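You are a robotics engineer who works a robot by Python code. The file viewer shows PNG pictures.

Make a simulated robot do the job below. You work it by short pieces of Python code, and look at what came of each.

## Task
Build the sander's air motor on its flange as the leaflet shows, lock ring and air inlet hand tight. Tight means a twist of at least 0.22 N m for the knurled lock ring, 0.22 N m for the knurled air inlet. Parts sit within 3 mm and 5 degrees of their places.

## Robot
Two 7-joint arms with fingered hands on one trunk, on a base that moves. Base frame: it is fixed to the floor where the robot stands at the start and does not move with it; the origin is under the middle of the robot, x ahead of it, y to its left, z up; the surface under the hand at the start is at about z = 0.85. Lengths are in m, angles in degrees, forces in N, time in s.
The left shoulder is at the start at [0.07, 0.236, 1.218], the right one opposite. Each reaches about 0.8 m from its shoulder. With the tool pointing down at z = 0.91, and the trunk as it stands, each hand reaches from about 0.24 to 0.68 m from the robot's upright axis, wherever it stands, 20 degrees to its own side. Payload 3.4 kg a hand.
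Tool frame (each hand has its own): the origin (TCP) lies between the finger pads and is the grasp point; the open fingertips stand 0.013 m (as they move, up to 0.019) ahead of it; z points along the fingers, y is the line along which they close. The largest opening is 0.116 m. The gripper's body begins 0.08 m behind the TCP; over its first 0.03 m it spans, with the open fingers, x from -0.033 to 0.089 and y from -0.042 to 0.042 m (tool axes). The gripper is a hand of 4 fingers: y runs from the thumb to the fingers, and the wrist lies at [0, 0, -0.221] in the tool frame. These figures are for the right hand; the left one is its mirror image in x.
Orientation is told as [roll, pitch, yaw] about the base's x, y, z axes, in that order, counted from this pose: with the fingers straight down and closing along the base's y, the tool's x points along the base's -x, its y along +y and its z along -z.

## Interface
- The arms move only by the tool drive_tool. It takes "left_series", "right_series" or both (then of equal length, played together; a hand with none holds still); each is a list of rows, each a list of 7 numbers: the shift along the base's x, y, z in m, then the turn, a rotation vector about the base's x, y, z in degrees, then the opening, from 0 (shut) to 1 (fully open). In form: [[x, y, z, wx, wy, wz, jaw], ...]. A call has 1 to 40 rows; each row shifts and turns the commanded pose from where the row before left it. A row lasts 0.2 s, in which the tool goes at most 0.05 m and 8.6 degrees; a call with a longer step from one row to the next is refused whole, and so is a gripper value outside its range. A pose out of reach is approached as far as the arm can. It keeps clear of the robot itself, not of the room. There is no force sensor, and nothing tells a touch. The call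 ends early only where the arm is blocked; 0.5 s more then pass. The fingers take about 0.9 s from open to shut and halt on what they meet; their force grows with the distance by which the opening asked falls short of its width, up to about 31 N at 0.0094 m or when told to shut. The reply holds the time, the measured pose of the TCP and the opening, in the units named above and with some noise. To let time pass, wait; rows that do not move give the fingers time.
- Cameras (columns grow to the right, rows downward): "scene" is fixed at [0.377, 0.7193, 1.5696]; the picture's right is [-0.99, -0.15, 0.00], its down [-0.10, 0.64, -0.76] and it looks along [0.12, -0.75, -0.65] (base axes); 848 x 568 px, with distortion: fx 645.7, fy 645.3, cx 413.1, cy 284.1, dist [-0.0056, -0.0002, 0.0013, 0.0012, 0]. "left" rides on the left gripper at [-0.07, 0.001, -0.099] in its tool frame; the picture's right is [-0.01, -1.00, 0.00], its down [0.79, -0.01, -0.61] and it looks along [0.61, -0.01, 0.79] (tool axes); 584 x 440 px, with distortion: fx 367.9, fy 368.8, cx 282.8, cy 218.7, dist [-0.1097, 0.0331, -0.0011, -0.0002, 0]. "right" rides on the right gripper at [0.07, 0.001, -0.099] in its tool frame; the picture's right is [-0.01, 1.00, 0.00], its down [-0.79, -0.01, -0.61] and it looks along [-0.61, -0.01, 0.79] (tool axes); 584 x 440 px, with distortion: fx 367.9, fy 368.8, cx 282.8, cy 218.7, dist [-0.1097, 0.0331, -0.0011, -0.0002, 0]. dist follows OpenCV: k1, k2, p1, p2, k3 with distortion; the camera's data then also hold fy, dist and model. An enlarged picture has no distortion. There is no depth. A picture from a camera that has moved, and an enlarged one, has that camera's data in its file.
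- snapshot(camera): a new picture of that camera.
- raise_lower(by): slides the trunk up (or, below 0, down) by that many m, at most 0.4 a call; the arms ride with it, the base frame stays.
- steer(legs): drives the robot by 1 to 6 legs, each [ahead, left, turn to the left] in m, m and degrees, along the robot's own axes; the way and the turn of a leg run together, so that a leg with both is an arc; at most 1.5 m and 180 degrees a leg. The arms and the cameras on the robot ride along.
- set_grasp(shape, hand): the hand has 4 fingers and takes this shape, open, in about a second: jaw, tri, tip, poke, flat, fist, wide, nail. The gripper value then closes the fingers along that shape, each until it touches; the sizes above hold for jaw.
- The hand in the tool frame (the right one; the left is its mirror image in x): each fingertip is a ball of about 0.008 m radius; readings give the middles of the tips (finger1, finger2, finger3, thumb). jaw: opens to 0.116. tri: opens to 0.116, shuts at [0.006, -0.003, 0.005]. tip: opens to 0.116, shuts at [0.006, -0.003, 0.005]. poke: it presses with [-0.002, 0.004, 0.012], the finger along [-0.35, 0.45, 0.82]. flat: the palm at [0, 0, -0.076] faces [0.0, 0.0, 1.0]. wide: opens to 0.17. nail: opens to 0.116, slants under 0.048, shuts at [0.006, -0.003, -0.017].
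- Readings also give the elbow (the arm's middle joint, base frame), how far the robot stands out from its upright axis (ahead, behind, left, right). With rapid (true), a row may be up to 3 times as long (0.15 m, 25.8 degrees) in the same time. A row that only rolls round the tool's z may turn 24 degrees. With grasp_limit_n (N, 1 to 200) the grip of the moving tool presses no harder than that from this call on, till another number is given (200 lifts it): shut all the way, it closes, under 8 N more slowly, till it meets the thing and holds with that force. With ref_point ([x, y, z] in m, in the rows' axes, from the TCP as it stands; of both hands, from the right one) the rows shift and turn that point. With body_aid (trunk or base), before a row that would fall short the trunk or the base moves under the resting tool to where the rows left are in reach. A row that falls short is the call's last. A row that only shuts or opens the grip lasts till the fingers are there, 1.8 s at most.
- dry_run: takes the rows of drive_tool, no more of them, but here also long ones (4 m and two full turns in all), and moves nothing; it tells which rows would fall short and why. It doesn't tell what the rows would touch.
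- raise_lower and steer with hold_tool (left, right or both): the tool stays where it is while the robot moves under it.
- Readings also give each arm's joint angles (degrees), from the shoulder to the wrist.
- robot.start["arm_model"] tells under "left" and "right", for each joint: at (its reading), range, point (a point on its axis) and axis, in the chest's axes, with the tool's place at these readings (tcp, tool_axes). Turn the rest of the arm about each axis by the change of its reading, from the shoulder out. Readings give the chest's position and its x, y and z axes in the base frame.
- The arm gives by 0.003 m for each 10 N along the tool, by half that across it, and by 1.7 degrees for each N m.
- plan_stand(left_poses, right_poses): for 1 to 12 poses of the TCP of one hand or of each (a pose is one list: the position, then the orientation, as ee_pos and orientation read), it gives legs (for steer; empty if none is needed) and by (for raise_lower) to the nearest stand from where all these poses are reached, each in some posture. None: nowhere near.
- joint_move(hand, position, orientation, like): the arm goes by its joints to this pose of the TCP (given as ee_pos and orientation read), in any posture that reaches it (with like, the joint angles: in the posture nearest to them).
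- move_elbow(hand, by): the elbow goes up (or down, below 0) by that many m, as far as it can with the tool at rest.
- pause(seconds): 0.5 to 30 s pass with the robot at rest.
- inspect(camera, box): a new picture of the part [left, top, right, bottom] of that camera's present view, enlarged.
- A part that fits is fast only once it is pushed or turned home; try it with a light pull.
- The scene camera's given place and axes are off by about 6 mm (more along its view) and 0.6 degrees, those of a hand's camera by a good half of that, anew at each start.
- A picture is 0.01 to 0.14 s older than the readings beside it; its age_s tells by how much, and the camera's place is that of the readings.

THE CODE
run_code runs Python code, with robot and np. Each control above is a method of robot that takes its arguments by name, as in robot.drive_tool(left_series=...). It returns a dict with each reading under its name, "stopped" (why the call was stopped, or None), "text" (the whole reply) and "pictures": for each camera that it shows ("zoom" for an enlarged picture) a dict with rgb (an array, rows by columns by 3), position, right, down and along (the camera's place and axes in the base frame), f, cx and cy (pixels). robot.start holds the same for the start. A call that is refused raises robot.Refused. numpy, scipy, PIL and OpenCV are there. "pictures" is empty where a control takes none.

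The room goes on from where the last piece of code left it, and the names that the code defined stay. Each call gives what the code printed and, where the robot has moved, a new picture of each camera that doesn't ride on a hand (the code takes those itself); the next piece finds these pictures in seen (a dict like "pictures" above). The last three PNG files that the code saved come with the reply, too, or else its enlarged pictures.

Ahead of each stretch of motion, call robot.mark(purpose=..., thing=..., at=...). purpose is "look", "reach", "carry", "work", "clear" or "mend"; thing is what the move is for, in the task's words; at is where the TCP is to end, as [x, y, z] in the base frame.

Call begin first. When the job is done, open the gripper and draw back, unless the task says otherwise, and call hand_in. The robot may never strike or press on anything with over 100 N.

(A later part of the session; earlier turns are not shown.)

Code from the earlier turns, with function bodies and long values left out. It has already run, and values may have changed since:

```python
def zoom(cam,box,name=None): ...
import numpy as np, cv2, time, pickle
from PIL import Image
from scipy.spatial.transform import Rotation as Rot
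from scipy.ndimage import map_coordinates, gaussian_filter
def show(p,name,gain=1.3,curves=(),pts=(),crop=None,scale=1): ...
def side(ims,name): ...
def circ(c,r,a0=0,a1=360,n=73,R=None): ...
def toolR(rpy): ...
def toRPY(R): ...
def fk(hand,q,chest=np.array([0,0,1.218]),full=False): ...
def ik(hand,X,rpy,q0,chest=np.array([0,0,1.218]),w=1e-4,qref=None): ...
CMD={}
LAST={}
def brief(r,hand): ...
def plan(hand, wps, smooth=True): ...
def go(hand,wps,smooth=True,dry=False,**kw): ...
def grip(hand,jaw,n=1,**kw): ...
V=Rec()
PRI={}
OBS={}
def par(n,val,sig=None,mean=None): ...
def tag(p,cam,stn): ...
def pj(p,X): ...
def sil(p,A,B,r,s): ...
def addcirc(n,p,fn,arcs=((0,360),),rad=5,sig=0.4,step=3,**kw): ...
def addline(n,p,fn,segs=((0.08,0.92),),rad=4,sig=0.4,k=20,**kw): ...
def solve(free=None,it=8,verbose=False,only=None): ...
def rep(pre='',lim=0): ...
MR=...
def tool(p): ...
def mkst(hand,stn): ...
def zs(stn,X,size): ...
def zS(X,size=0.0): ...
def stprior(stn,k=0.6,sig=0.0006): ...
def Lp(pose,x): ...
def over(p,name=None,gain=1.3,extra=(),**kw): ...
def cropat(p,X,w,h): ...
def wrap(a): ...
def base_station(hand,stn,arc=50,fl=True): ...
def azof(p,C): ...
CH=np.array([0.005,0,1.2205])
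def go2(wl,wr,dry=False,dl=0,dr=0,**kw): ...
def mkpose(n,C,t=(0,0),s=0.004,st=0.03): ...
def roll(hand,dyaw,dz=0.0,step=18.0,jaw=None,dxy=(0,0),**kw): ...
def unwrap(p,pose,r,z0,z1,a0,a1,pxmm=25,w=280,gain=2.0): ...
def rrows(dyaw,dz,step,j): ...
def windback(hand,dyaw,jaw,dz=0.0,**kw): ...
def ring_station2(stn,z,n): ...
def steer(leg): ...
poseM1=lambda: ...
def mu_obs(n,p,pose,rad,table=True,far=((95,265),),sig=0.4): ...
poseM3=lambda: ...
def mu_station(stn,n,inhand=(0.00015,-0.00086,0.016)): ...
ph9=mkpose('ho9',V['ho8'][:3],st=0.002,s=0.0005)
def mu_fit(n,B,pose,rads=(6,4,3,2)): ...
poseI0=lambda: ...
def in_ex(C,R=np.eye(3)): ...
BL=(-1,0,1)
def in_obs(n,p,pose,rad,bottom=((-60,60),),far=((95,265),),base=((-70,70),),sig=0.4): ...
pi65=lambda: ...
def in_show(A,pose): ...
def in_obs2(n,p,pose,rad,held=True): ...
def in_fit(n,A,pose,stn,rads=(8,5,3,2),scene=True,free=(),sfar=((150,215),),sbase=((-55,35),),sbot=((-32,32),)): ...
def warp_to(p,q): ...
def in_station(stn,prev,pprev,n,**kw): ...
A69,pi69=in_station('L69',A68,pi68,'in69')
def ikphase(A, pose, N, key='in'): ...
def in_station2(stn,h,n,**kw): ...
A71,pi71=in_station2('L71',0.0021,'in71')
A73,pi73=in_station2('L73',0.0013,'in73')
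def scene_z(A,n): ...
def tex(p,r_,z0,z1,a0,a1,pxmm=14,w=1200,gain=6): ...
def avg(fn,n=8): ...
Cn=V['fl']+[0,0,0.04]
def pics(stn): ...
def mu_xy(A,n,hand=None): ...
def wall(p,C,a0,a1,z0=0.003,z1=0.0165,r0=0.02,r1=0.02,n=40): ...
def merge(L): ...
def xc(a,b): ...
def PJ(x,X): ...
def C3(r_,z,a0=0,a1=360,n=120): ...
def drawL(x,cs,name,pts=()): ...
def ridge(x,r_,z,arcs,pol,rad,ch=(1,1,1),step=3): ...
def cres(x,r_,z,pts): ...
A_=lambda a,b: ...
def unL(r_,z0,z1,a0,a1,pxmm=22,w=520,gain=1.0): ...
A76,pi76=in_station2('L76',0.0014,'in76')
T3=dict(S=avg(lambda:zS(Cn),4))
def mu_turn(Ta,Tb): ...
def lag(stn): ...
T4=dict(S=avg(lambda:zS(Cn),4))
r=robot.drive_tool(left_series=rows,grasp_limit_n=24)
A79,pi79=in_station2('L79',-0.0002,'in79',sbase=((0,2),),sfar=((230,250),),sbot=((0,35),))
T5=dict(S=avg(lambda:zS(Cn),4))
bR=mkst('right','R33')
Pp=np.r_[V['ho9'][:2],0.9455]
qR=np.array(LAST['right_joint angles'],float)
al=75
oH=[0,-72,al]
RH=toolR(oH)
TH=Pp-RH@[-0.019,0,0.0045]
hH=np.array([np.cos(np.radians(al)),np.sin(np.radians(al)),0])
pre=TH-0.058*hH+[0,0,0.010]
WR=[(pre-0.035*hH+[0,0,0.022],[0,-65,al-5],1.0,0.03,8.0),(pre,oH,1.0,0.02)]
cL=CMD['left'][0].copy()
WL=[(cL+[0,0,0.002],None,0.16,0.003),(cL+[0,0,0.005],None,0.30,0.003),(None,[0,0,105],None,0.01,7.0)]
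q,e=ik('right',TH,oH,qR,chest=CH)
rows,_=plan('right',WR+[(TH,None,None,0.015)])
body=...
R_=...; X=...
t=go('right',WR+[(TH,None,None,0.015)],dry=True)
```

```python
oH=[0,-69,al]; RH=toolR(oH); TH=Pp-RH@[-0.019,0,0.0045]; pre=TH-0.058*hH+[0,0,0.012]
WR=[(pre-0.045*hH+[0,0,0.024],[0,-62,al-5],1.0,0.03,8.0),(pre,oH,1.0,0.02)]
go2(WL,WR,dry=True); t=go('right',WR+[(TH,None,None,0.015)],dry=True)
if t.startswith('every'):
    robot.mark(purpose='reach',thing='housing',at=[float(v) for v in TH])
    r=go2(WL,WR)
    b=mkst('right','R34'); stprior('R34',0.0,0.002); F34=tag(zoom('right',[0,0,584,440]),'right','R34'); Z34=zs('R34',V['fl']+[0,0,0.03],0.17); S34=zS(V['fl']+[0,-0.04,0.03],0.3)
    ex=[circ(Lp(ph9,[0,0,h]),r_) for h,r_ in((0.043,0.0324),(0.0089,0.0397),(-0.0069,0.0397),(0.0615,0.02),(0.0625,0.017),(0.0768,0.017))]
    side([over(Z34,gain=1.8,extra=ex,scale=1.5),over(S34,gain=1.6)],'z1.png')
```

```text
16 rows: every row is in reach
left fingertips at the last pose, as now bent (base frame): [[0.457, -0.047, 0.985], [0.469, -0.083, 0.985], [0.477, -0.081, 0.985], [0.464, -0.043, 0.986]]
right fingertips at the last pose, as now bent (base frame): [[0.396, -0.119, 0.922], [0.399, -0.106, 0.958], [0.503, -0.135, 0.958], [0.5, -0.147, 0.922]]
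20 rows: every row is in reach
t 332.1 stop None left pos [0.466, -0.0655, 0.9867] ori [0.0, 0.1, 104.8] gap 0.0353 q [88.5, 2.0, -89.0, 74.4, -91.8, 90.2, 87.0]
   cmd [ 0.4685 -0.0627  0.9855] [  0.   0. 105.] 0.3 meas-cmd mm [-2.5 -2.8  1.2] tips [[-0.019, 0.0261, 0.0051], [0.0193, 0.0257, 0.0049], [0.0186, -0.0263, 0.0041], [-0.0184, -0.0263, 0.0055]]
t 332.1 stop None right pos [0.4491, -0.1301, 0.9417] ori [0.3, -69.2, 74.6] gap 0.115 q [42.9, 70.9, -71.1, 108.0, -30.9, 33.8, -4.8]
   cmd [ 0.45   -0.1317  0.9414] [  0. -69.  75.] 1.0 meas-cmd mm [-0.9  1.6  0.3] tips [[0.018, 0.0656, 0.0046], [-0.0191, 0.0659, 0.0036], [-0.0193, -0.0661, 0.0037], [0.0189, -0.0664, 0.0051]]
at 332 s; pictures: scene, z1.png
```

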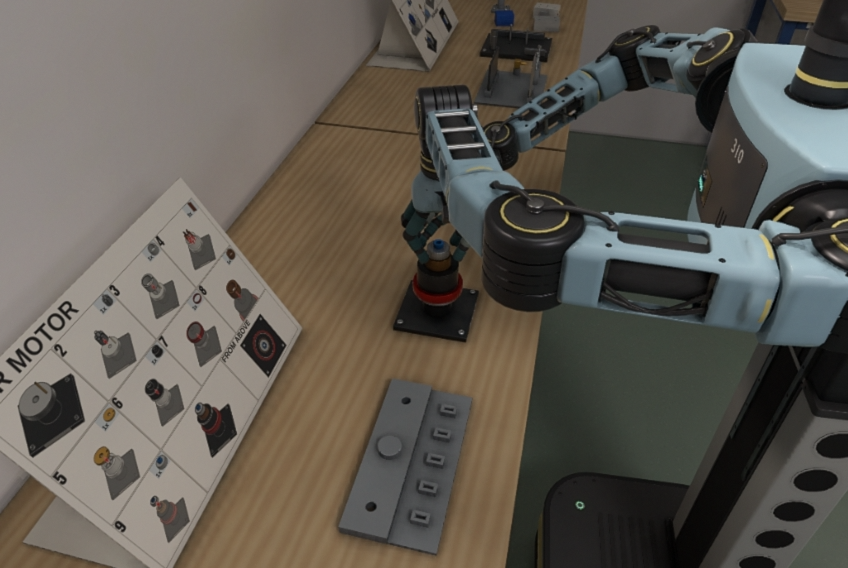

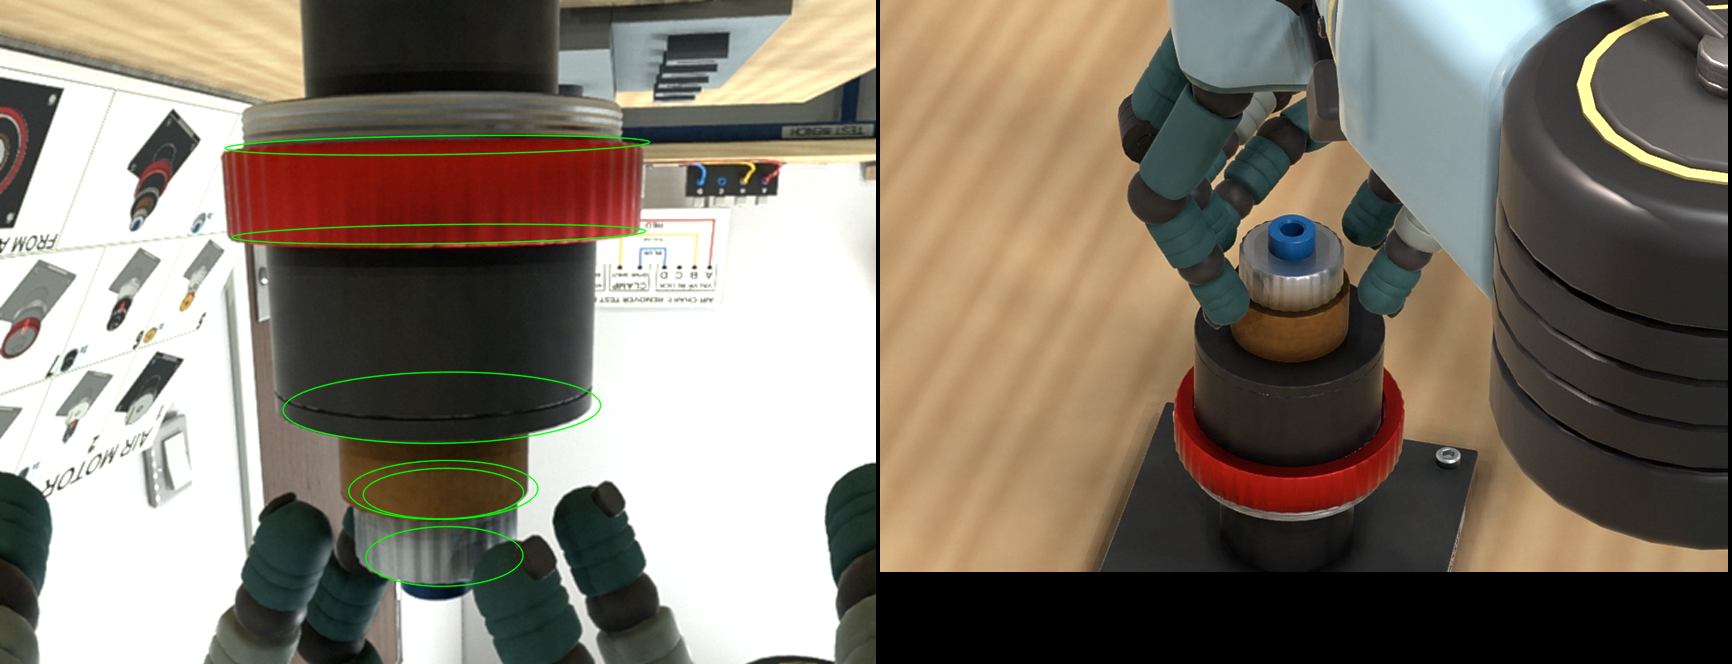

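```python
def side_fit(stn,p,rads=(12,6,3,2)):
    az_=azof(p,V['fl']); F0=V['fl']
    for rad in rads:
        for s_ in(-1,1):
            addline(f'sd{stn}_h{s_}',p,lambda s_=s_:sil(p,Lp(phA,[0,0,0.020]),Lp(phA,[0,0,0.036]),0.0324,s_),rad=rad)
            addline(f'sd{stn}_r{s_}',p,lambda s_=s_:sil(p,F0+[0,0,-0.004],F0+[0,0,0.006],0.040,s_),rad=rad,sig=0.8)
        addcirc(f'sd{stn}_t',p,lambda:(Lp(phA,[0,0,0.0425]),0.0324),arcs=((az_+42,az_+70),(az_-70,az_-42)),rad=rad,step=2)
        addcirc(f'sd{stn}_k',p,lambda:(F0+[0,0,0.0085],0.0398),arcs=((az_-50,az_+50),),rad=rad,step=2,pol=0)
        solve(free=['st_'+stn,'hoA'])
    rep('sd'+stn)
phA=mkpose('hoA',V['ho9'][:3],st=0.001,s=0.0004); PRI['hoA'][1][2]=0.00005
SA=avg(lambda:zS(Cn),4); azS=azof(SA,V['fl'])
for rad in(4,2):
    for s_ in(-1,1): addline(f'hoA_Ss{s_}',SA,lambda s_=s_:sil(SA,Lp(phA,[0,0,0.026]),Lp(phA,[0,0,0.037]),V['hoD'][1],s_),rad=rad)
    solve(free=['hoA'])
side_fit('R34',Z34); X,Rt=tool(Z34); print('housing',(V['hoA'][:3]-V['fl'])*1e3,'tool',X,toRPY(Rt),'tool-cmd',(X-CMD['right'][0])*1e3)
scene_z(dict(S=SA),'szA'); mu_turn(T5,dict(S=SA))
side([over(Z34,gain=1.8,scale=1.3),unwrap(SA,ph9,0.017,0.055,0.085,azS-60,azS+60,pxmm=18,w=600,gain=1.6)],'z1.png')
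```

```text
frame noise 1.0808663493604995; sdR34_h-1:n20 +0.04/0.10; sdR34_r-1:n20 -1.08/1.08; sdR34_h1:n20 -0.08/0.23; sdR34_r1:n20 +0.10/0.10; sdR34_t:n28 -0.19/0.26; sdR34_k:n50 +0.07/0.18
housing [ 0.1662  0.1059 -0.0271] tool [ 0.4487 -0.1336  0.9413] [  0.1822 -69.2294  74.8217] tool-cmd [-1.3377 -1.9557 -0.0831]
szA [0.64 0.53]  szA_St:n32 +0.21/0.21; szA_Sf:n30 +0.65/0.65; szA_Sb:n64 -0.67/0.67
muffler offset [ 0.74 -0.5 ] [ 0.85 -1.06] turn [(0.5, np.float64(1.85)), (91.0, np.float64(0.45)), (-102.0, np.float64(0.29)), (-25.0, np.float64(0.27))]
at 332 s; pictures: z1.png
```

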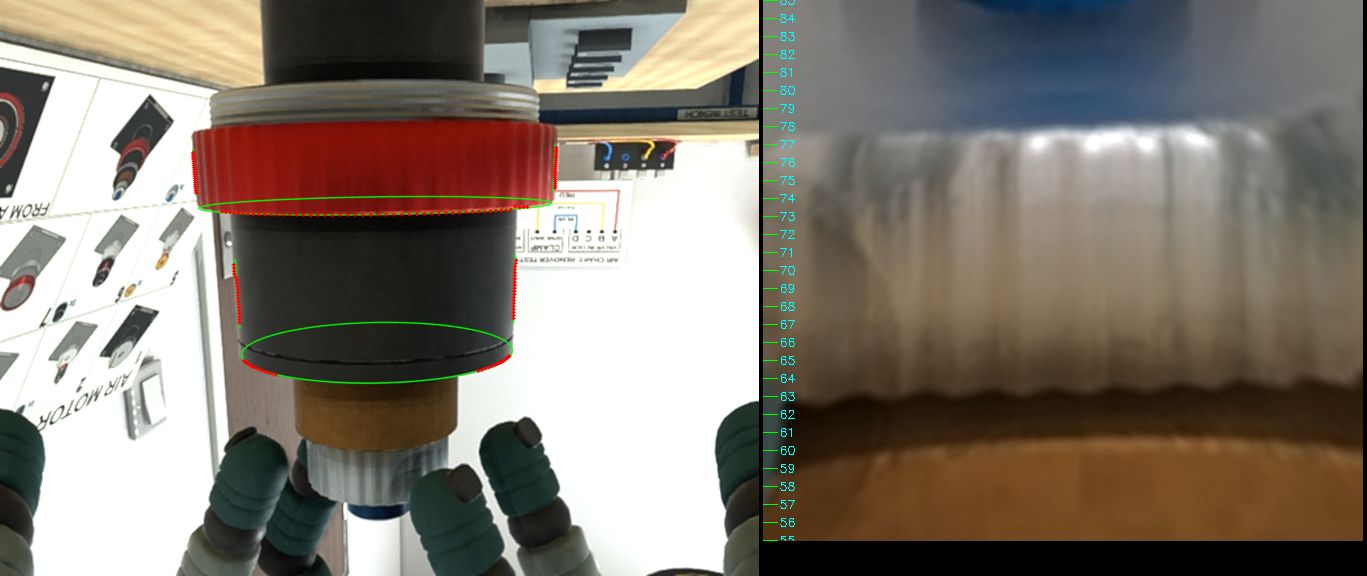

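```python
offR=X-CMD['right'][0]; Pp=np.r_[V['fl'][:2]+[0.0001,-0.0002],0.9450]; TH=Pp-RH@[-0.019,0,0.0040]
r=go('right',[(TH-offR,None,0.9,0.015)])
b=mkst('right','R35'); stprior('R35',0.0,0.002); V['st_R35'][:3]=V['st_R34'][:3]; Z35=zs('R35',V['fl']+[0,0,0.03],0.13); S35=zS(V['fl']+[0,-0.04,0.03],0.3)
side_fit('R35',Z35); X,Rt=tool(Z35); print('tool',X,toRPY(Rt),'tool-cmd',(X-CMD['right'][0])*1e3,'axis in tool',Rt.T@(Pp-X)*1e3)
tips=np.array(LAST['right_fingertips']); print(np.round((X+tips@Rt.T-V['fl'])*1e3,1))
side([over(Z35,gain=1.8,scale=1.3),over(S35,gain=1.6,crop=(150,50,700,572))],'z1.png')
```

```text
t 333.8 stop None right pos [0.4653, -0.0723, 0.9304] ori [0.4, -69.1, 74.5] gap 0.0994 q [49.2, 60.7, -78.3, 105.0, -36.6, 26.9, 1.2]
   cmd [ 0.4669 -0.0735  0.9288] [  0. -69.  75.] 0.9 meas-cmd mm [-1.6  1.2  1.6] tips [[0.0187, 0.0478, 0.0077], [-0.0188, 0.0474, 0.0069], [-0.0188, -0.048, 0.0082], [0.0182, -0.052, 0.0071]]
sdR35_h-1:n20 -0.10/0.11; sdR35_r-1:n20 -1.07/1.07; sdR35_h1:n20 +0.60/0.60; sdR35_r1:n20 -1.41/1.41; sdR35_t:n28 -0.20/0.24; sdR35_k:n50 +0.18/0.40
tool [ 0.4659 -0.0739  0.9297] [ -0.0003 -69.1478  74.9037] tool-cmd [-1.0194 -0.4159  0.9569] axis in tool [-17.4591  -0.0759   2.9524]
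[[-48.3   4.1  -0.5]
 [-44.7  16.2  34.9]
 [ 47.8  -7.5  34.4]
 [ 47.9 -22.2   0.2]]
at 334 s; pictures: scene, z1.png
```

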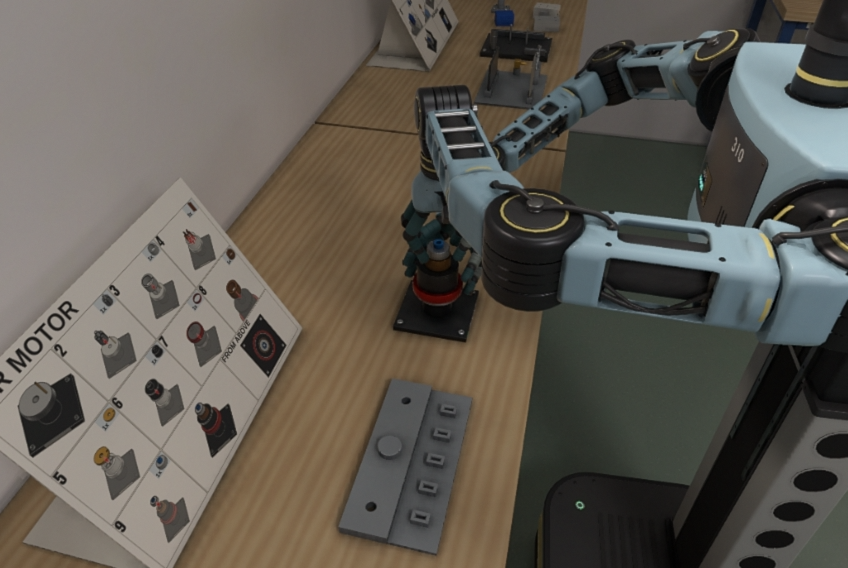

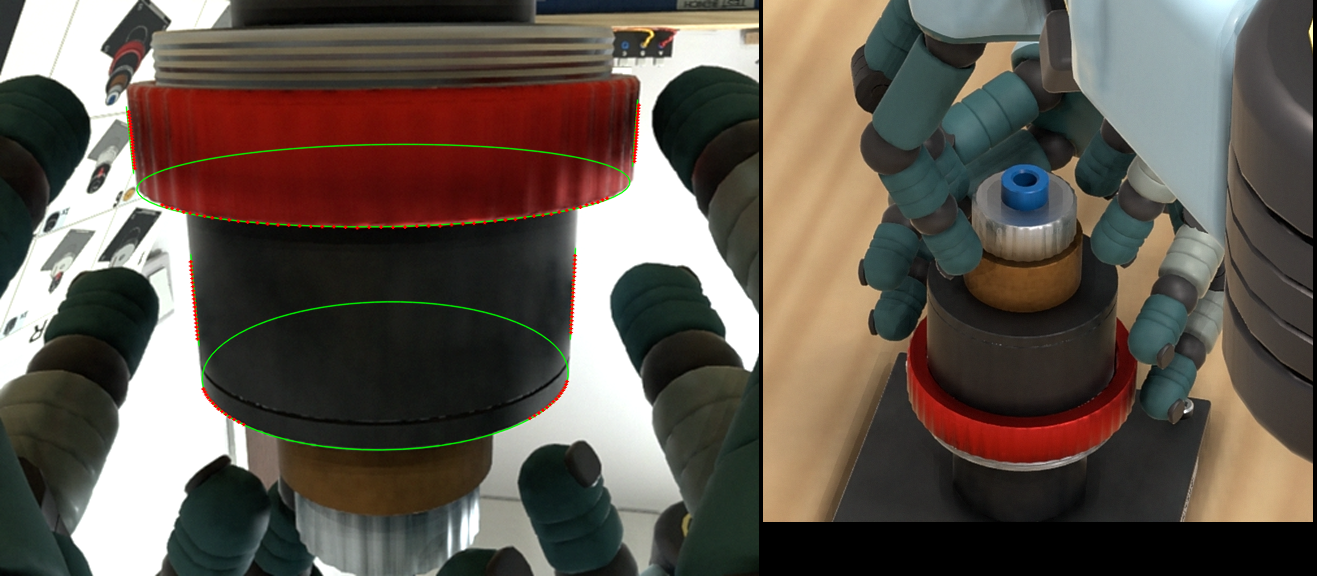

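```python
robot.mark(purpose='work',thing='air inlet',at=[0.468,-0.065,0.985])
r=grip('right',0.0,grasp_limit_n=22)
b=mkst('right','R36'); stprior('R36',0.0,0.002); Z36=zs('R36',V['fl']+[0,0,0.03],0.13); S36=zS(V['fl']+[0,0,0.04]); T6=dict(S=avg(lambda:zS(Cn),4)); mu_turn(dict(S=SA),T6)
side([over(Z36,gain=1.8,scale=1.3),over(S36,gain=1.6,crop=(200,50,650,572))],'z1.png')
```

```text
t 335.7 stop None right pos [0.4654, -0.0725, 0.9304] ori [0.4, -69.1, 74.6] gap 0.0706 q [49.2, 60.8, -78.3, 105.0, -36.6, 26.9, 1.2]
   cmd [ 0.4669 -0.0735  0.9288] [  0. -69.  75.] 0.0 meas-cmd mm [-1.5  1.   1.6] tips [[0.0184, 0.0465, 0.004], [-0.0187, 0.0403, 0.0055], [-0.0187, -0.0389, 0.0045], [0.0188, -0.0452, 0.0048]]
frame noise 1.0832656557319535; muffler offset [ 0.85 -1.06] [ 0.85 -1.06] turn [(0.0, np.float64(2.57)), (-88.5, np.float64(0.34)), (89.0, np.float64(0.34)), (50.0, np.float64(0.23))]
at 336 s; pictures: scene, z1.png
```

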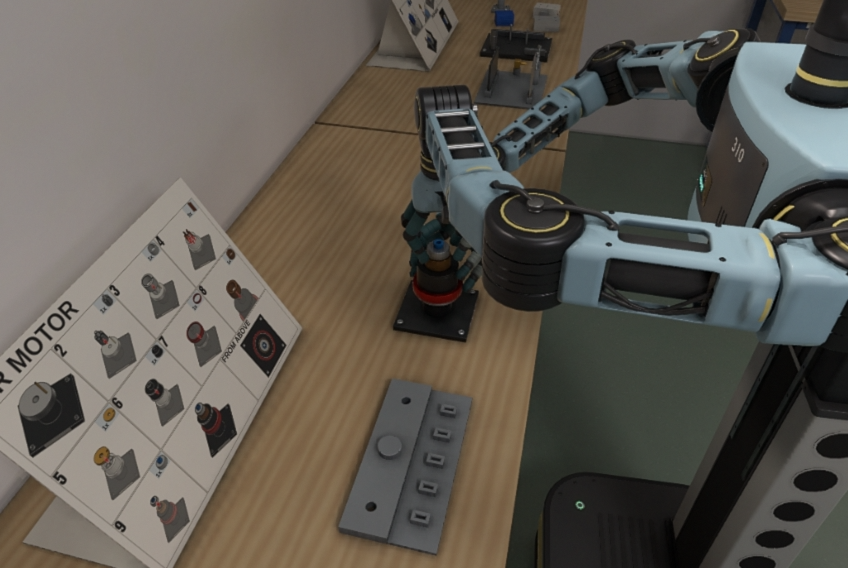

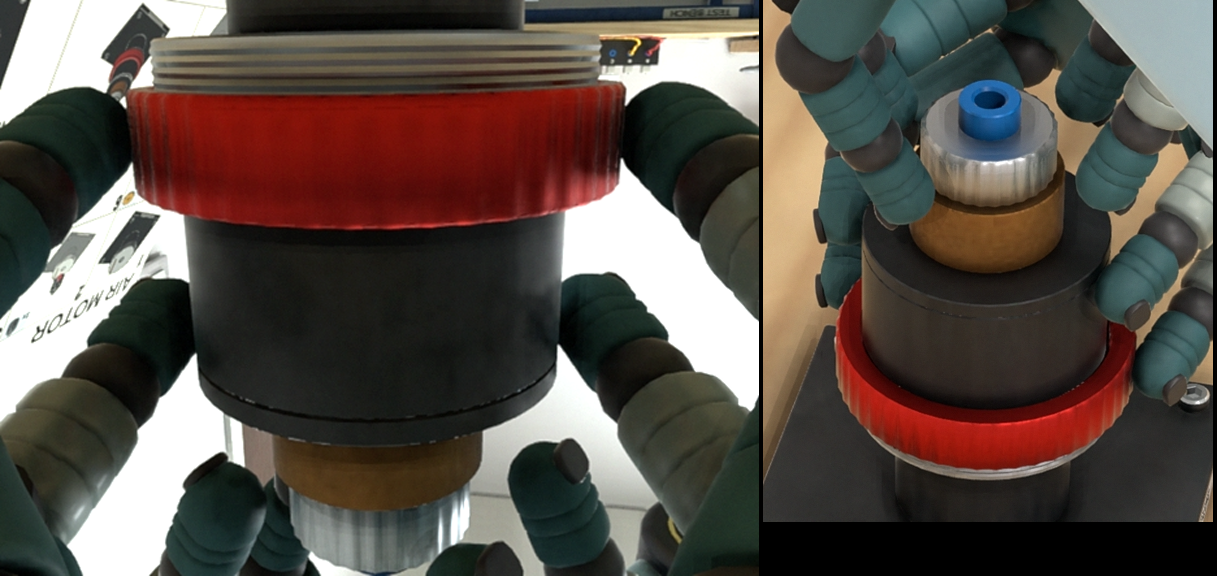

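```python
A80=lag('L80'); pi80=mkpose('in80',Lp(phA,[0,0,0.0628]),st=0.004,s=0.001)
for rad in(8,4,2): in_obs2('in80_H',A80['in'],pi80,rad); solve(free=['in80'])
X,Rt=tool(A80['in']); print('inlet in tool',Rt.T@(V['in80'][:3]-X)*1e3); k80=ikphase(A80,pi80,0)
rows=[[0,0,0,0,0,0,0.0],[0,0,-0.0015,0,0,0,0.0]]+rrows(-25,-0.0001,7,0.0)
r=robot.drive_tool(left_series=rows,grasp_limit_n=15); CMD['left'][0]=CMD['left'][0]+[0,0,-0.0016]; CMD['left'][1]=CMD['left'][1]+[0,0,-25]; CMD['left'][2]=0.0; brief(r,'left'); brief(r,'right')
def chk(stn,n,Tprev):
    A=lag(stn); po=mkpose(n,Lp(phA,[0,0,0.0626]),st=0.004,s=0.001)
    for rad in(8,4,2): in_obs2(n+'_H',A['in'],po,rad); solve(free=[n])
    X,Rt=tool(A['in']); print('inlet',np.round((V[n][:3]-V['fl'])*1e3,2),'in tool',np.round(Rt.T@(V[n][:3]-X)*1e3,2)); T=dict(S=avg(lambda:zS(Cn),4)); mu_turn(Tprev,T); return A,po,T
A81,pi81,T7=chk('L81','in81',T6); k81=ikphase(A81,pi81,0)
side([over(A81['in'],gain=1.6),show(T7['S'],None,gain=1.6,crop=(250,60,600,500)),np.vstack([k80,k81])],'z1.png')
```

```text
bs_L80_0:n7 -0.09/0.12; bs_L80_2:n16 -0.03/0.10

tool-cmd [-1.23 -0.35  0.76]
yaw lag: picture -0.19, reading -0.20, -0.20
inlet in tool [ 1.5374 -0.6179 12.2438]
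t 338.2 stop None left pos [0.465, -0.0642, 0.9837] ori [0.1, 0.5, 79.7] gap 0.0101 q [88.4, 2.1, -89.3, 74.2, -91.5, 89.9, 61.6]
   cmd [ 0.4685 -0.0627  0.9839] [ 0.  0. 80.] 0.0 meas-cmd mm [-3.5 -1.5 -0.2] tips [[-0.0189, 0.0091, 0.004], [0.0186, 0.0124, 0.0041], [0.0191, -0.0161, 0.0049], [-0.0198, -0.0079, 0.0014]]
t 338.2 stop None right pos [0.4653, -0.0727, 0.9304] ori [0.3, -69.0, 74.7] gap 0.0638 q [49.3, 60.8, -78.4, 104.9, -36.7, 27.1, 1.2]
   cmd [ 0.4669 -0.0735  0.9288] [  0. -69.  75.] 0.0 meas-cmd mm [-1.6  0.8  1.6] tips [[0.0184, 0.043, 0.0046], [-0.019, 0.0362, 0.0046], [-0.019, -0.0374, 0.005], [0.0189, -0.0427, 0.0043]]
bs_L81_0:n19 -0.11/0.30; bs_L81_2:n23 -0.02/0.19

tool-cmd [-0.81 -0.05  0.93]
yaw lag: picture -0.15, reading -0.19, -0.30
inlet [ 0.94  1.54 63.25] in tool [ 0.45 -1.65 11.53]
frame noise 1.0827091097928112; muffler offset [ 0.85 -1.06] [ 1.01 -1.85] turn [(-22.5, np.float64(1.17)), (43.0, np.float64(0.35)), (-98.5, np.float64(0.34)), (68.5, np.float64(0.3))]
at 338 s; pictures: scene, z1.png
```

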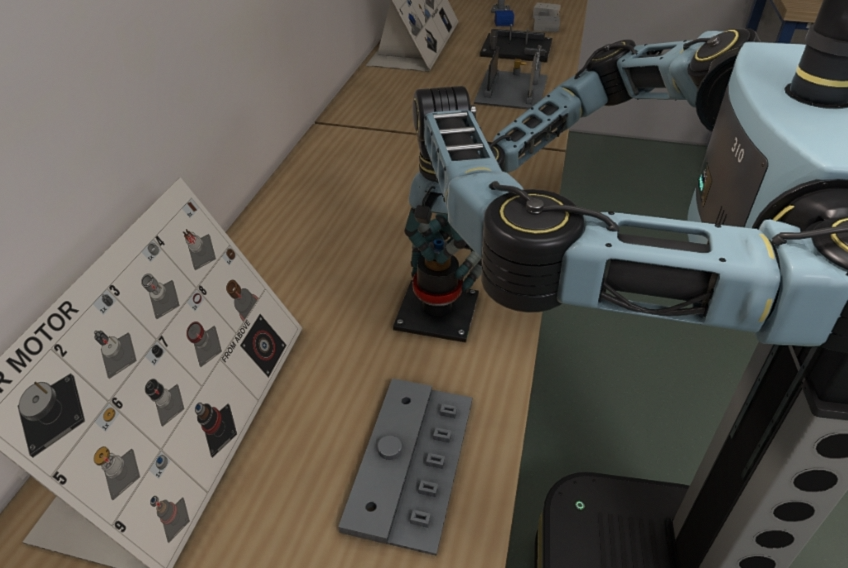

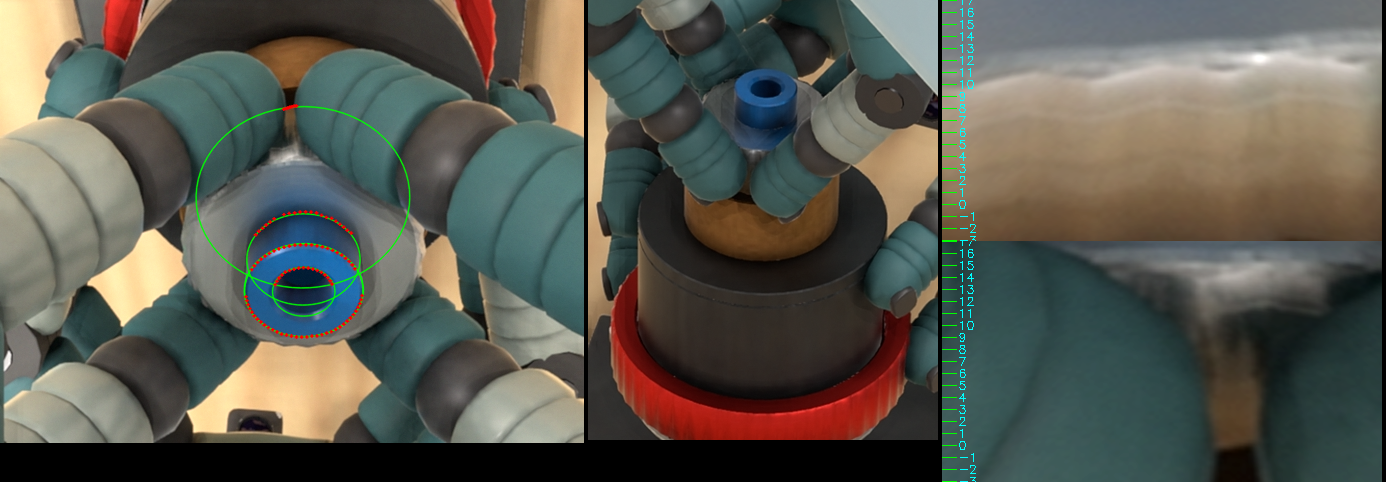

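```python
b=mkst('right','R37'); stprior('R37',0.0,0.002); Z37=avg(lambda:zs('R37',V['fl']+[0,0,0.03],0.13),6)
V['st_R36'][:3]=V['st_R35'][:3]; V['st_R37'][:3]=V['st_R35'][:3]
def side_fit2(stn,p,hn):
    az_=azof(p,V['fl']); F0=V['fl']; ph=mkpose(hn,V['ho9'][:3],st=0.01,s=0.001)
    for rad in(14,6,3,2):
        for s_ in(-1,1):
            addline(f'sd{stn}_h{s_}',p,lambda s_=s_:sil(p,Lp(ph,[0,0,0.012]),Lp(ph,[0,0,0.022]),0.0324,s_),rad=rad)
            addline(f'sd{stn}_r{s_}',p,lambda s_=s_:sil(p,F0+[0,0,-0.013],F0+[0,0,-0.009],0.0355,s_),rad=rad,sig=0.8)
        addcirc(f'sd{stn}_t',p,lambda:(Lp(ph,[0,0,0.0425]),0.0324),arcs=((az_+42,az_+70),(az_-70,az_-42)),rad=rad,step=2)
        addcirc(f'sd{stn}_k',p,lambda:(F0+[0,0,0.0085],0.0398),arcs=((az_-50,az_+50),),rad=rad,step=2,pol=0)
        solve(free=['st_'+stn,hn])
    rep('sd'+stn); print(hn,(V[hn][:3]-V['fl'])*1e3,np.degrees(V[hn][3:])); return ph
p36=side_fit2('R36',Z36,'ho36'); p37=side_fit2('R37',Z37,'ho37')
def texr(p,ph,r_,z0,z1,a0,a1,pxmm=10,ppd=7,gain=10,s1=2.5,s2=16):
    n=int((z1-z0)*1e3*pxmm)+1; w=int((a1-a0)*ppd); zs_=np.linspace(z1,z0,n); a=np.radians(np.linspace(a0,a1,w)); C,R=ph()
    Q=np.stack([np.tile(r_*np.cos(a),(n,1)),np.tile(r_*np.sin(a),(n,1)),np.tile(zs_[:,None],(1,w))],-1).reshape(-1,3)@R.T+C
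    q=pj(p,Q).reshape(n,w,2).astype(np.float32); im=cv2.remap(p['rgb'].astype(np.float32),q[...,0],q[...,1],cv2.INTER_CUBIC).mean(-1)
    hp=gaussian_filter(im,s1)/(gaussian_filter(im,s2)+1e-3)-1; return np.repeat(np.clip(128+hp*255*gain,0,255).astype(np.uint8)[...,None],3,-1)
aR=azof(Z37,V['fl'])
Image.fromarray(np.vstack([texr(p_,h_,0.0324,0.014,0.036,aR-60,aR+60,gain=22,s1=4,s2=25) for p_,h_ in((Z36,p36),(Z37,p37))]+[texr(p_,h_,0.02,0.049,0.060,aR-60,aR+60,gain=14,s1=2,s2=12) for p_,h_ in((Z36,p36),(Z37,p37))])).save('z1.png')
Zc=avg(lambda:zs('R37',V['fl']+[0,0,0.062],0.085),4)
side([show(Z36,None,gain=2.2,scale=1.5,crop=(100,200,500,443)),show(Z37,None,gain=2.2,scale=1.5,crop=(100,200,500,443)),show(Zc,None,gain=2.2)],'z2.png')
```

```text
frame noise 1.3072361928366159; sdR36_h-1:n19 +0.08/0.13; sdR36_r-1:n20 -0.14/0.22; sdR36_h1:n20 -0.01/0.10; sdR36_r1:n20 +0.27/0.29; sdR36_t:n28 +0.00/0.04; sdR36_k:n50 -0.06/0.28
ho36 [ 0.8586  0.4713 -0.2045] [-0.044  -0.0598]
sdR37_h-1:n19 +0.07/0.15; sdR37_r-1:n20 +0.00/0.19; sdR37_h1:n20 -0.02/0.10; sdR37_r1:n20 +0.26/0.33; sdR37_t:n28 +0.01/0.05; sdR37_k:n50 -0.11/0.31
ho37 [ 0.6758  0.2007 -0.151 ] [ 0.0889 -0.0706]
frame noise 6.00017055733765;
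at 338 s; pictures: z1.png, z2.png
```

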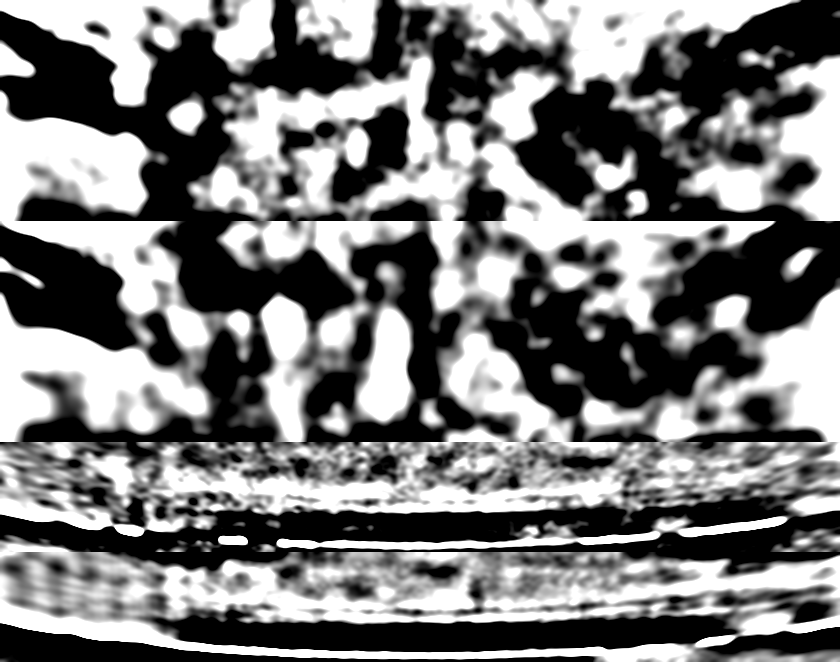

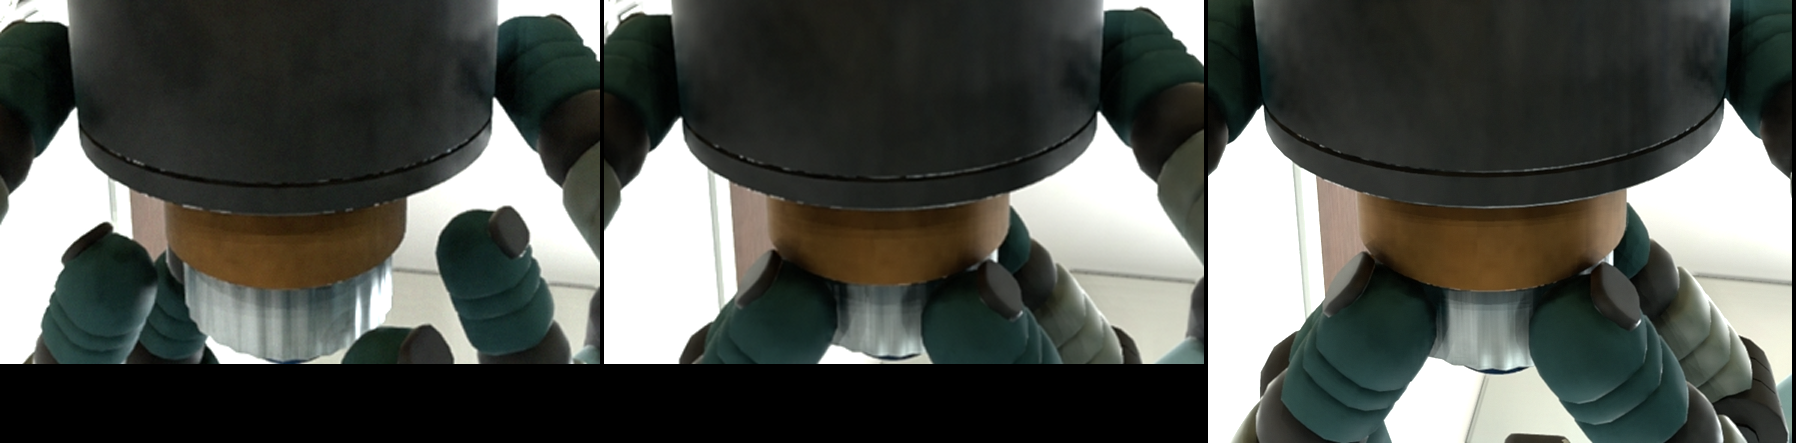

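```python
r=roll('left',-70,dz=0.0,step=10); brief(r,'right')
A82,pi82,T8=chk('L82','in82',T7); k82=ikphase(A82,pi82,0)
b=mkst('right','R38'); stprior('R38',0.0,0.002); V['st_R38'][:]=V['st_R37']; Z38=avg(lambda:zs('R38',V['fl']+[0,0,0.062],0.085),2)
side([over(A82['in'],gain=1.6),show(T8['S'],None,gain=1.6,crop=(250,60,600,500)),show(Z38,None,gain=2.2)],'z1.png'); side([k81,k82],'z2.png')
```

```text
t 340.3 stop None left pos [0.4673, -0.0635, 0.9843] ori [0.0, 0.0, 9.6] gap 0.0072 q [88.8, 2.1, -89.9, 74.2, -91.3, 89.6, -8.4]
   cmd [ 0.4685 -0.0627  0.9839] [ 0.  0. 10.] 0.0 meas-cmd mm [-1.2 -0.8  0.4] tips [[-0.0191, 0.0042, 0.0021], [0.0191, 0.0063, 0.0022], [0.0188, -0.009, 0.0033], [-0.0194, -0.0043, -0.0003]]
t 340.3 stop None right pos [0.4644, -0.077, 0.928] ori [0.4, -68.6, 74.6] gap 0.0556 q [49.7, 61.2, -78.8, 105.2, -37.2, 27.1, 1.9]
   cmd [ 0.4669 -0.0735  0.9288] [  0. -69.  75.] 0.0 meas-cmd mm [-2.5 -3.5 -0.8] tips [[0.0184, 0.0383, 0.0036], [-0.0188, 0.0345, 0.0037], [-0.0195, -0.0343, 0.0038], [0.019, -0.0373, 0.0037]]
bs_L82_1:n32 +0.09/0.38; bs_L82_3:n10 -0.01/0.05

tool-cmd [-0.15 -1.9   0.11]
yaw lag: picture -0.29, reading -0.33, -0.40
inlet [ 0.81 -0.95 62.74] in tool [-0.43 -1.54 11.23]
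frame noise 1.0845833599276462; muffler offset [ 1.01 -1.85] [-0.25 -1.02] turn [(-20.0, np.float64(1.41)), (0.5, np.float64(0.37)), (32.5, np.float64(0.37)), (-67.5, np.float64(0.28))]
Traceback (most recent call last):
  File "code179", line 3, in <module>
    b=mkst('right','R38'); stprior('R38',0.0,0.002); V['st_R38'][:]=V['st_R37']; Z38=avg(lambda:zs('R38',V['fl']+[0,0,0.062],0.085),2)
                                                                                     ~~~^^^^^^^^^^^^^^^^^^^^^^^^^^^^^^^^^^^^^^^^^^^^^^
  File "code163", line 2, in avg
    ps=[fn() for i in range(n)]; p=ps[0]; p['rgb']=np.mean([q['rgb'].astype(np.float32) for q in ps],0); print('frame noise',np.std(ps[1]['rgb'].astype(float)-ps[2]['rgb']),end='; '); return p
                                                                                                                                                               ~~^^^
IndexError: list index out of range
at 340 s; pictures: scene, 905_zoom.png, 907_zoom.png, 908_zoom.png
```

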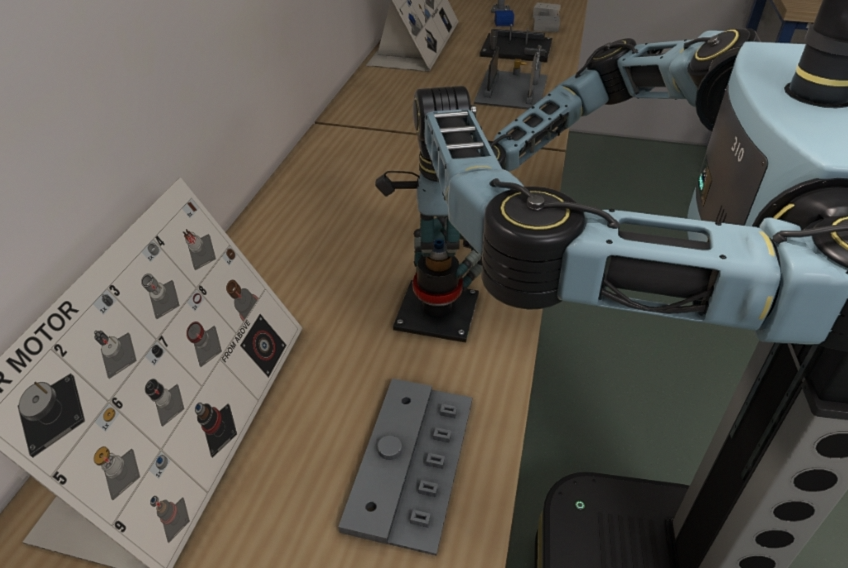

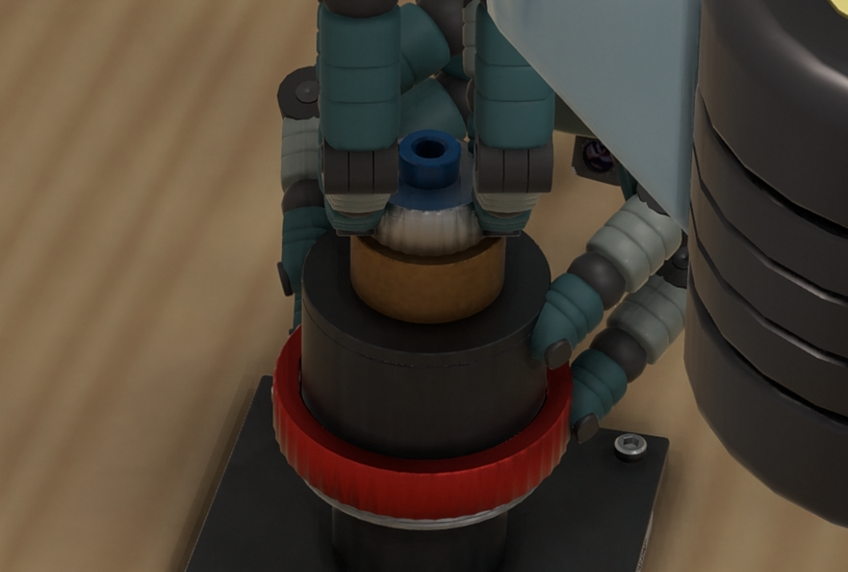

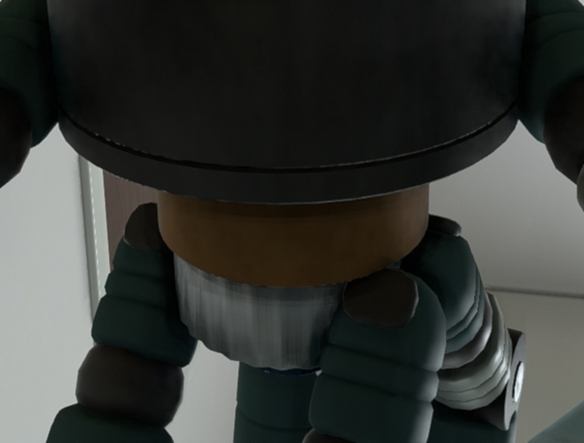

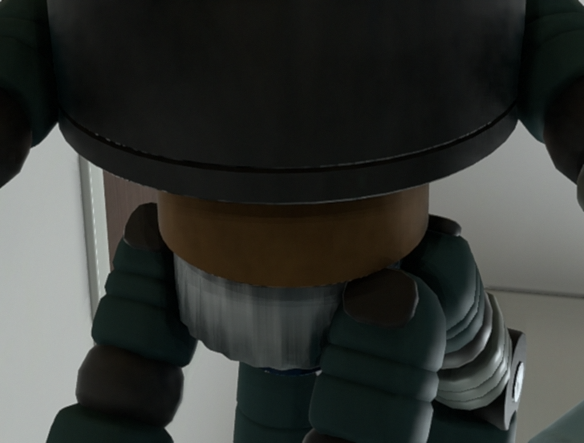

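```python
def rel_z(p,label,show_=False):
    az=azof(p,V['fl']); Aa=lambda a:tuple((az+x,az+y) for x,y in a); n='rz'; par('rzh',[V['ho9'][0],V['ho9'][1]],[0.002,0.002]); par('rzi',[0.0,0.0],[0.001,0.003]); z0=V['fl'][2]
    H=lambda h:np.r_[V['rzh'],z0+h]; I=lambda h:np.r_[V['rzh']+[V['rzi'][0],0],z0+0.0628+V['rzi'][1]+h]
    for rad in(7,4,3,2):
        addcirc(n+'_seam',p,lambda:(H(0.0389),0.0324),arcs=Aa(((-60,-25),(25,45))),rad=min(rad,3),pol=1,step=1.5,thr=0.3,sig=1.0) if False else None
        addcirc(n+'_e',p,lambda:(H(0.0430),0.0321),arcs=Aa(((-55,30),)),rad=min(rad,4),pol=1,ch=(1,0.5,-0.3),step=1.5,thr=0.4,sig=0.5)
        addline(n+'_s',p,lambda:sil(p,H(0.028),H(0.037),V['hoD'][1],-1),rad=min(rad,4),sig=1.0)
        addcirc(n+'_St',p,lambda:(I(V['inH'][1]),V['inD'][1]),arcs=Aa(((150,215),)),rad=rad,pol=-1,ch=BL,step=2,thr=2)
        addcirc(n+'_Sf',p,lambda:(I(V['inH'][0]),V['inD'][1]),arcs=Aa(((-45,35),)),rad=rad,pol=1,ch=(1,0.7,0),step=3,thr=1.5,sig=0.5)
        solve(free=['rzh','rzi'],only=[n+'_'])
    print(label,'housing',np.round((V['rzh']-V['fl'][:2])*1e3,2),'inlet x,z',np.round(V['rzi']*1e3,2),end='  '); rep(n+'_')
    im=over(p,gain=2.4,crop=cropat(p,V['fl']+[0,0,0.055],280,290),scale=1.6)
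    for k_ in [k_ for k_ in OBS if k_.startswith('rz_')]: OBS.pop(k_)
    return im
ims=[rel_z(p_,l_) for p_,l_ in((A69['S'],'start'),(A71['S'],'S1'),(A73['S'],'S2'),(A76['S'],'S3'),(T4['S'],'S4'),(SA,'S5'),(T7['S'],'S6'),(T8['S'],'S7'))]
side(ims[4:],'z1.png')
Image.fromarray(np.vstack([unwrap(p_,ph9,0.017,0.058,0.080,azS-50,azS+50,pxmm=12,w=1000,gain=2.0) for p_ in(T4['S'],SA,T7['S'],T8['S'])])).save('z2.png')
```

```text
start housing [-0.72  0.14] inlet x,z [-0.13  0.05]  rz_e:n56 +0.01/0.08; rz_s:n20 +0.06/0.10; rz_Sf:n26 -0.02/0.51
S1 housing [-0.65  0.14] inlet x,z [-0.05  2.35]  rz_e:n56 +0.00/0.07; rz_s:n20 -0.09/0.17; rz_St:n32 +0.23/0.23; rz_Sf:n26 +0.36/0.36
S2 housing [-0.65  0.45] inlet x,z [-0.06  1.78]  rz_e:n56 -0.00/0.08; rz_s:n20 -0.07/0.07; rz_St:n32 +0.23/0.23; rz_Sf:n26 +0.35/0.35
S3 housing [-0.65  0.14] inlet x,z [-0.03  1.34]  rz_e:n56 -0.03/0.09; rz_s:n20 -0.14/0.15; rz_St:n32 +0.25/0.25; rz_Sf:n26 +0.41/0.41
S4 housing [-0.68 -0.04] inlet x,z [-0.04  0.14]  rz_e:n56 -0.01/0.06; rz_s:n20 -0.14/0.14; rz_St:n32 +0.28/0.28; rz_Sf:n26 +0.47/0.47
S5 housing [ 0.28 -0.34] inlet x,z [0.04 0.13]  rz_e:n56 -0.01/0.06; rz_s:n19 +0.34/0.34; rz_St:n32 +0.30/0.30; rz_Sf:n26 +0.54/0.54
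S6 housing [ 0.25 -0.97] inlet x,z [-0.07  0.19]  rz_e:n56 -0.02/0.18; rz_s:n20 -0.68/0.68; rz_St:n32 +0.23/0.23; rz_Sf:n26 +0.39/0.39
S7 housing [-0.16 -1.03] inlet x,z [-0.13 -0.06]  rz_e:n56 -0.05/0.18; rz_s:n20 -0.74/0.74; rz_St:n32 +0.29/0.29; rz_Sf:n26 +0.43/0.43
at 340 s; pictures: z1.png, z2.png
```

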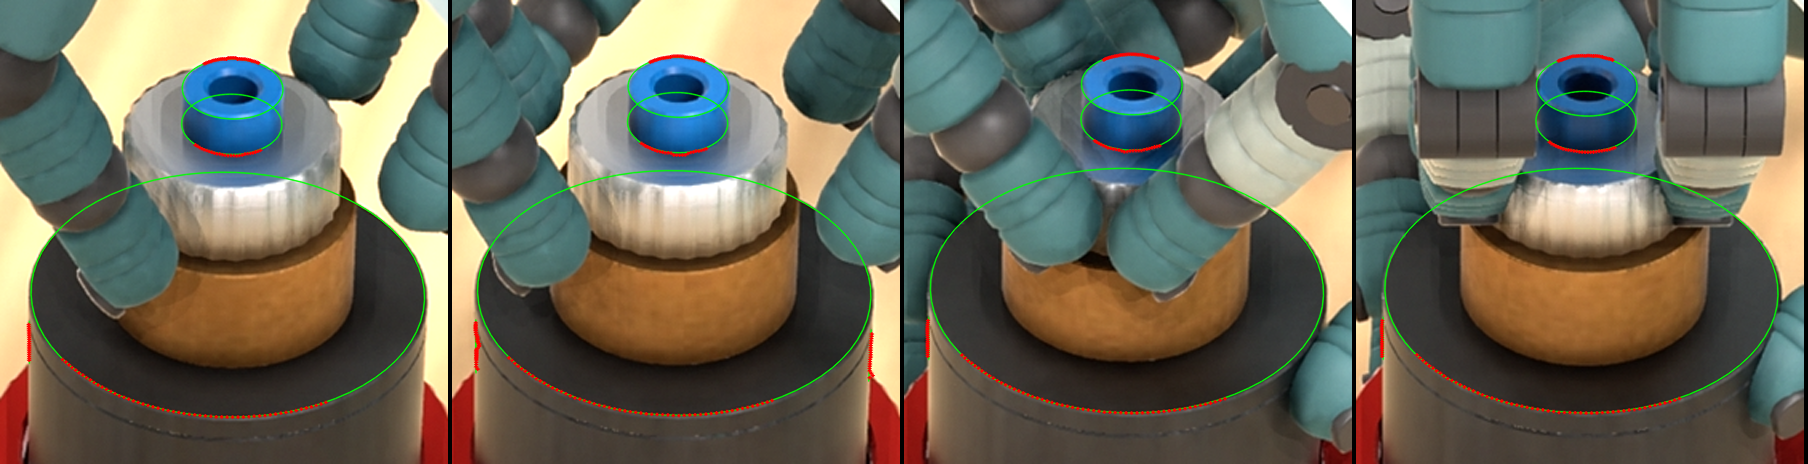

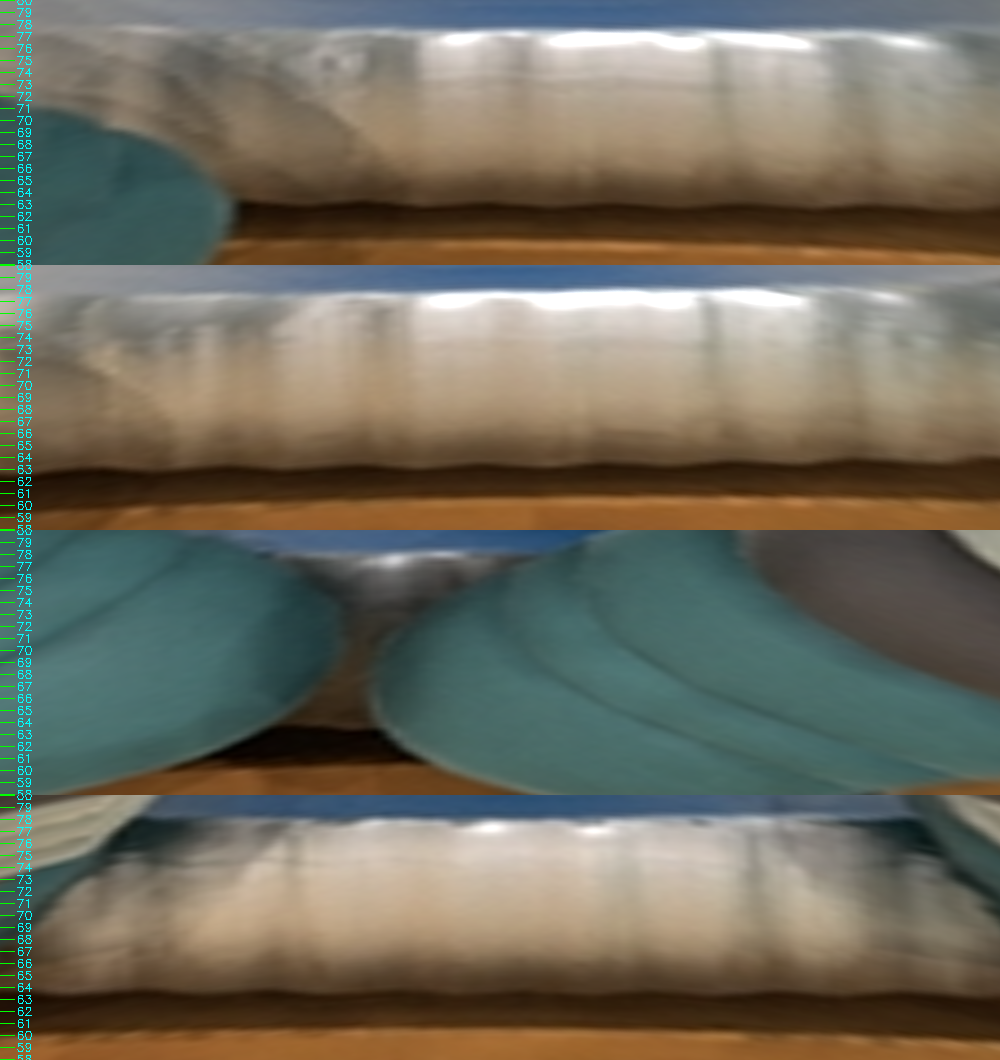

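```python
Z38=avg(lambda:zs('R38',V['fl']+[0,0,0.03],0.13),3); p38=side_fit2('R38',Z38,'ho38'); X,Rt=tool(Z38)
tips=X+np.array(LAST['right_fingertips'])@Rt.T; d=tips-Lp(p38,[0,0,0]); print('tool-cmd',(X-CMD['right'][0])*1e3)
print('tips along',np.round(d@hH*1e3,1),'radial',np.round(np.linalg.norm(d[:,:2],axis=1)*1e3,1),'height',np.round(d[:,2]*1e3,1))
side([over(Z38,gain=2.2,scale=1.5)],'z1.png')
```

```text
frame noise 3.0770292660558063; sdR38_h-1:n20 +0.09/0.12; sdR38_r-1:n20 -0.62/0.95; sdR38_h1:n20 -0.04/0.06; sdR38_r1:n20 +0.26/0.26; sdR38_t:n28 -0.01/0.04; sdR38_k:n47 -0.06/0.25
ho38 [0.7624 0.894  0.1044] [-0.075  -0.0459]
tool-cmd [-1.1626 -2.6805  0.295 ]
tips along [-15.8  -2.1  -1.8 -16. ] radial [41.5 34.5 34.4 40.5] height [ 0.6 35.2 35.7 -0.1]
at 340 s; pictures: z1.png
```

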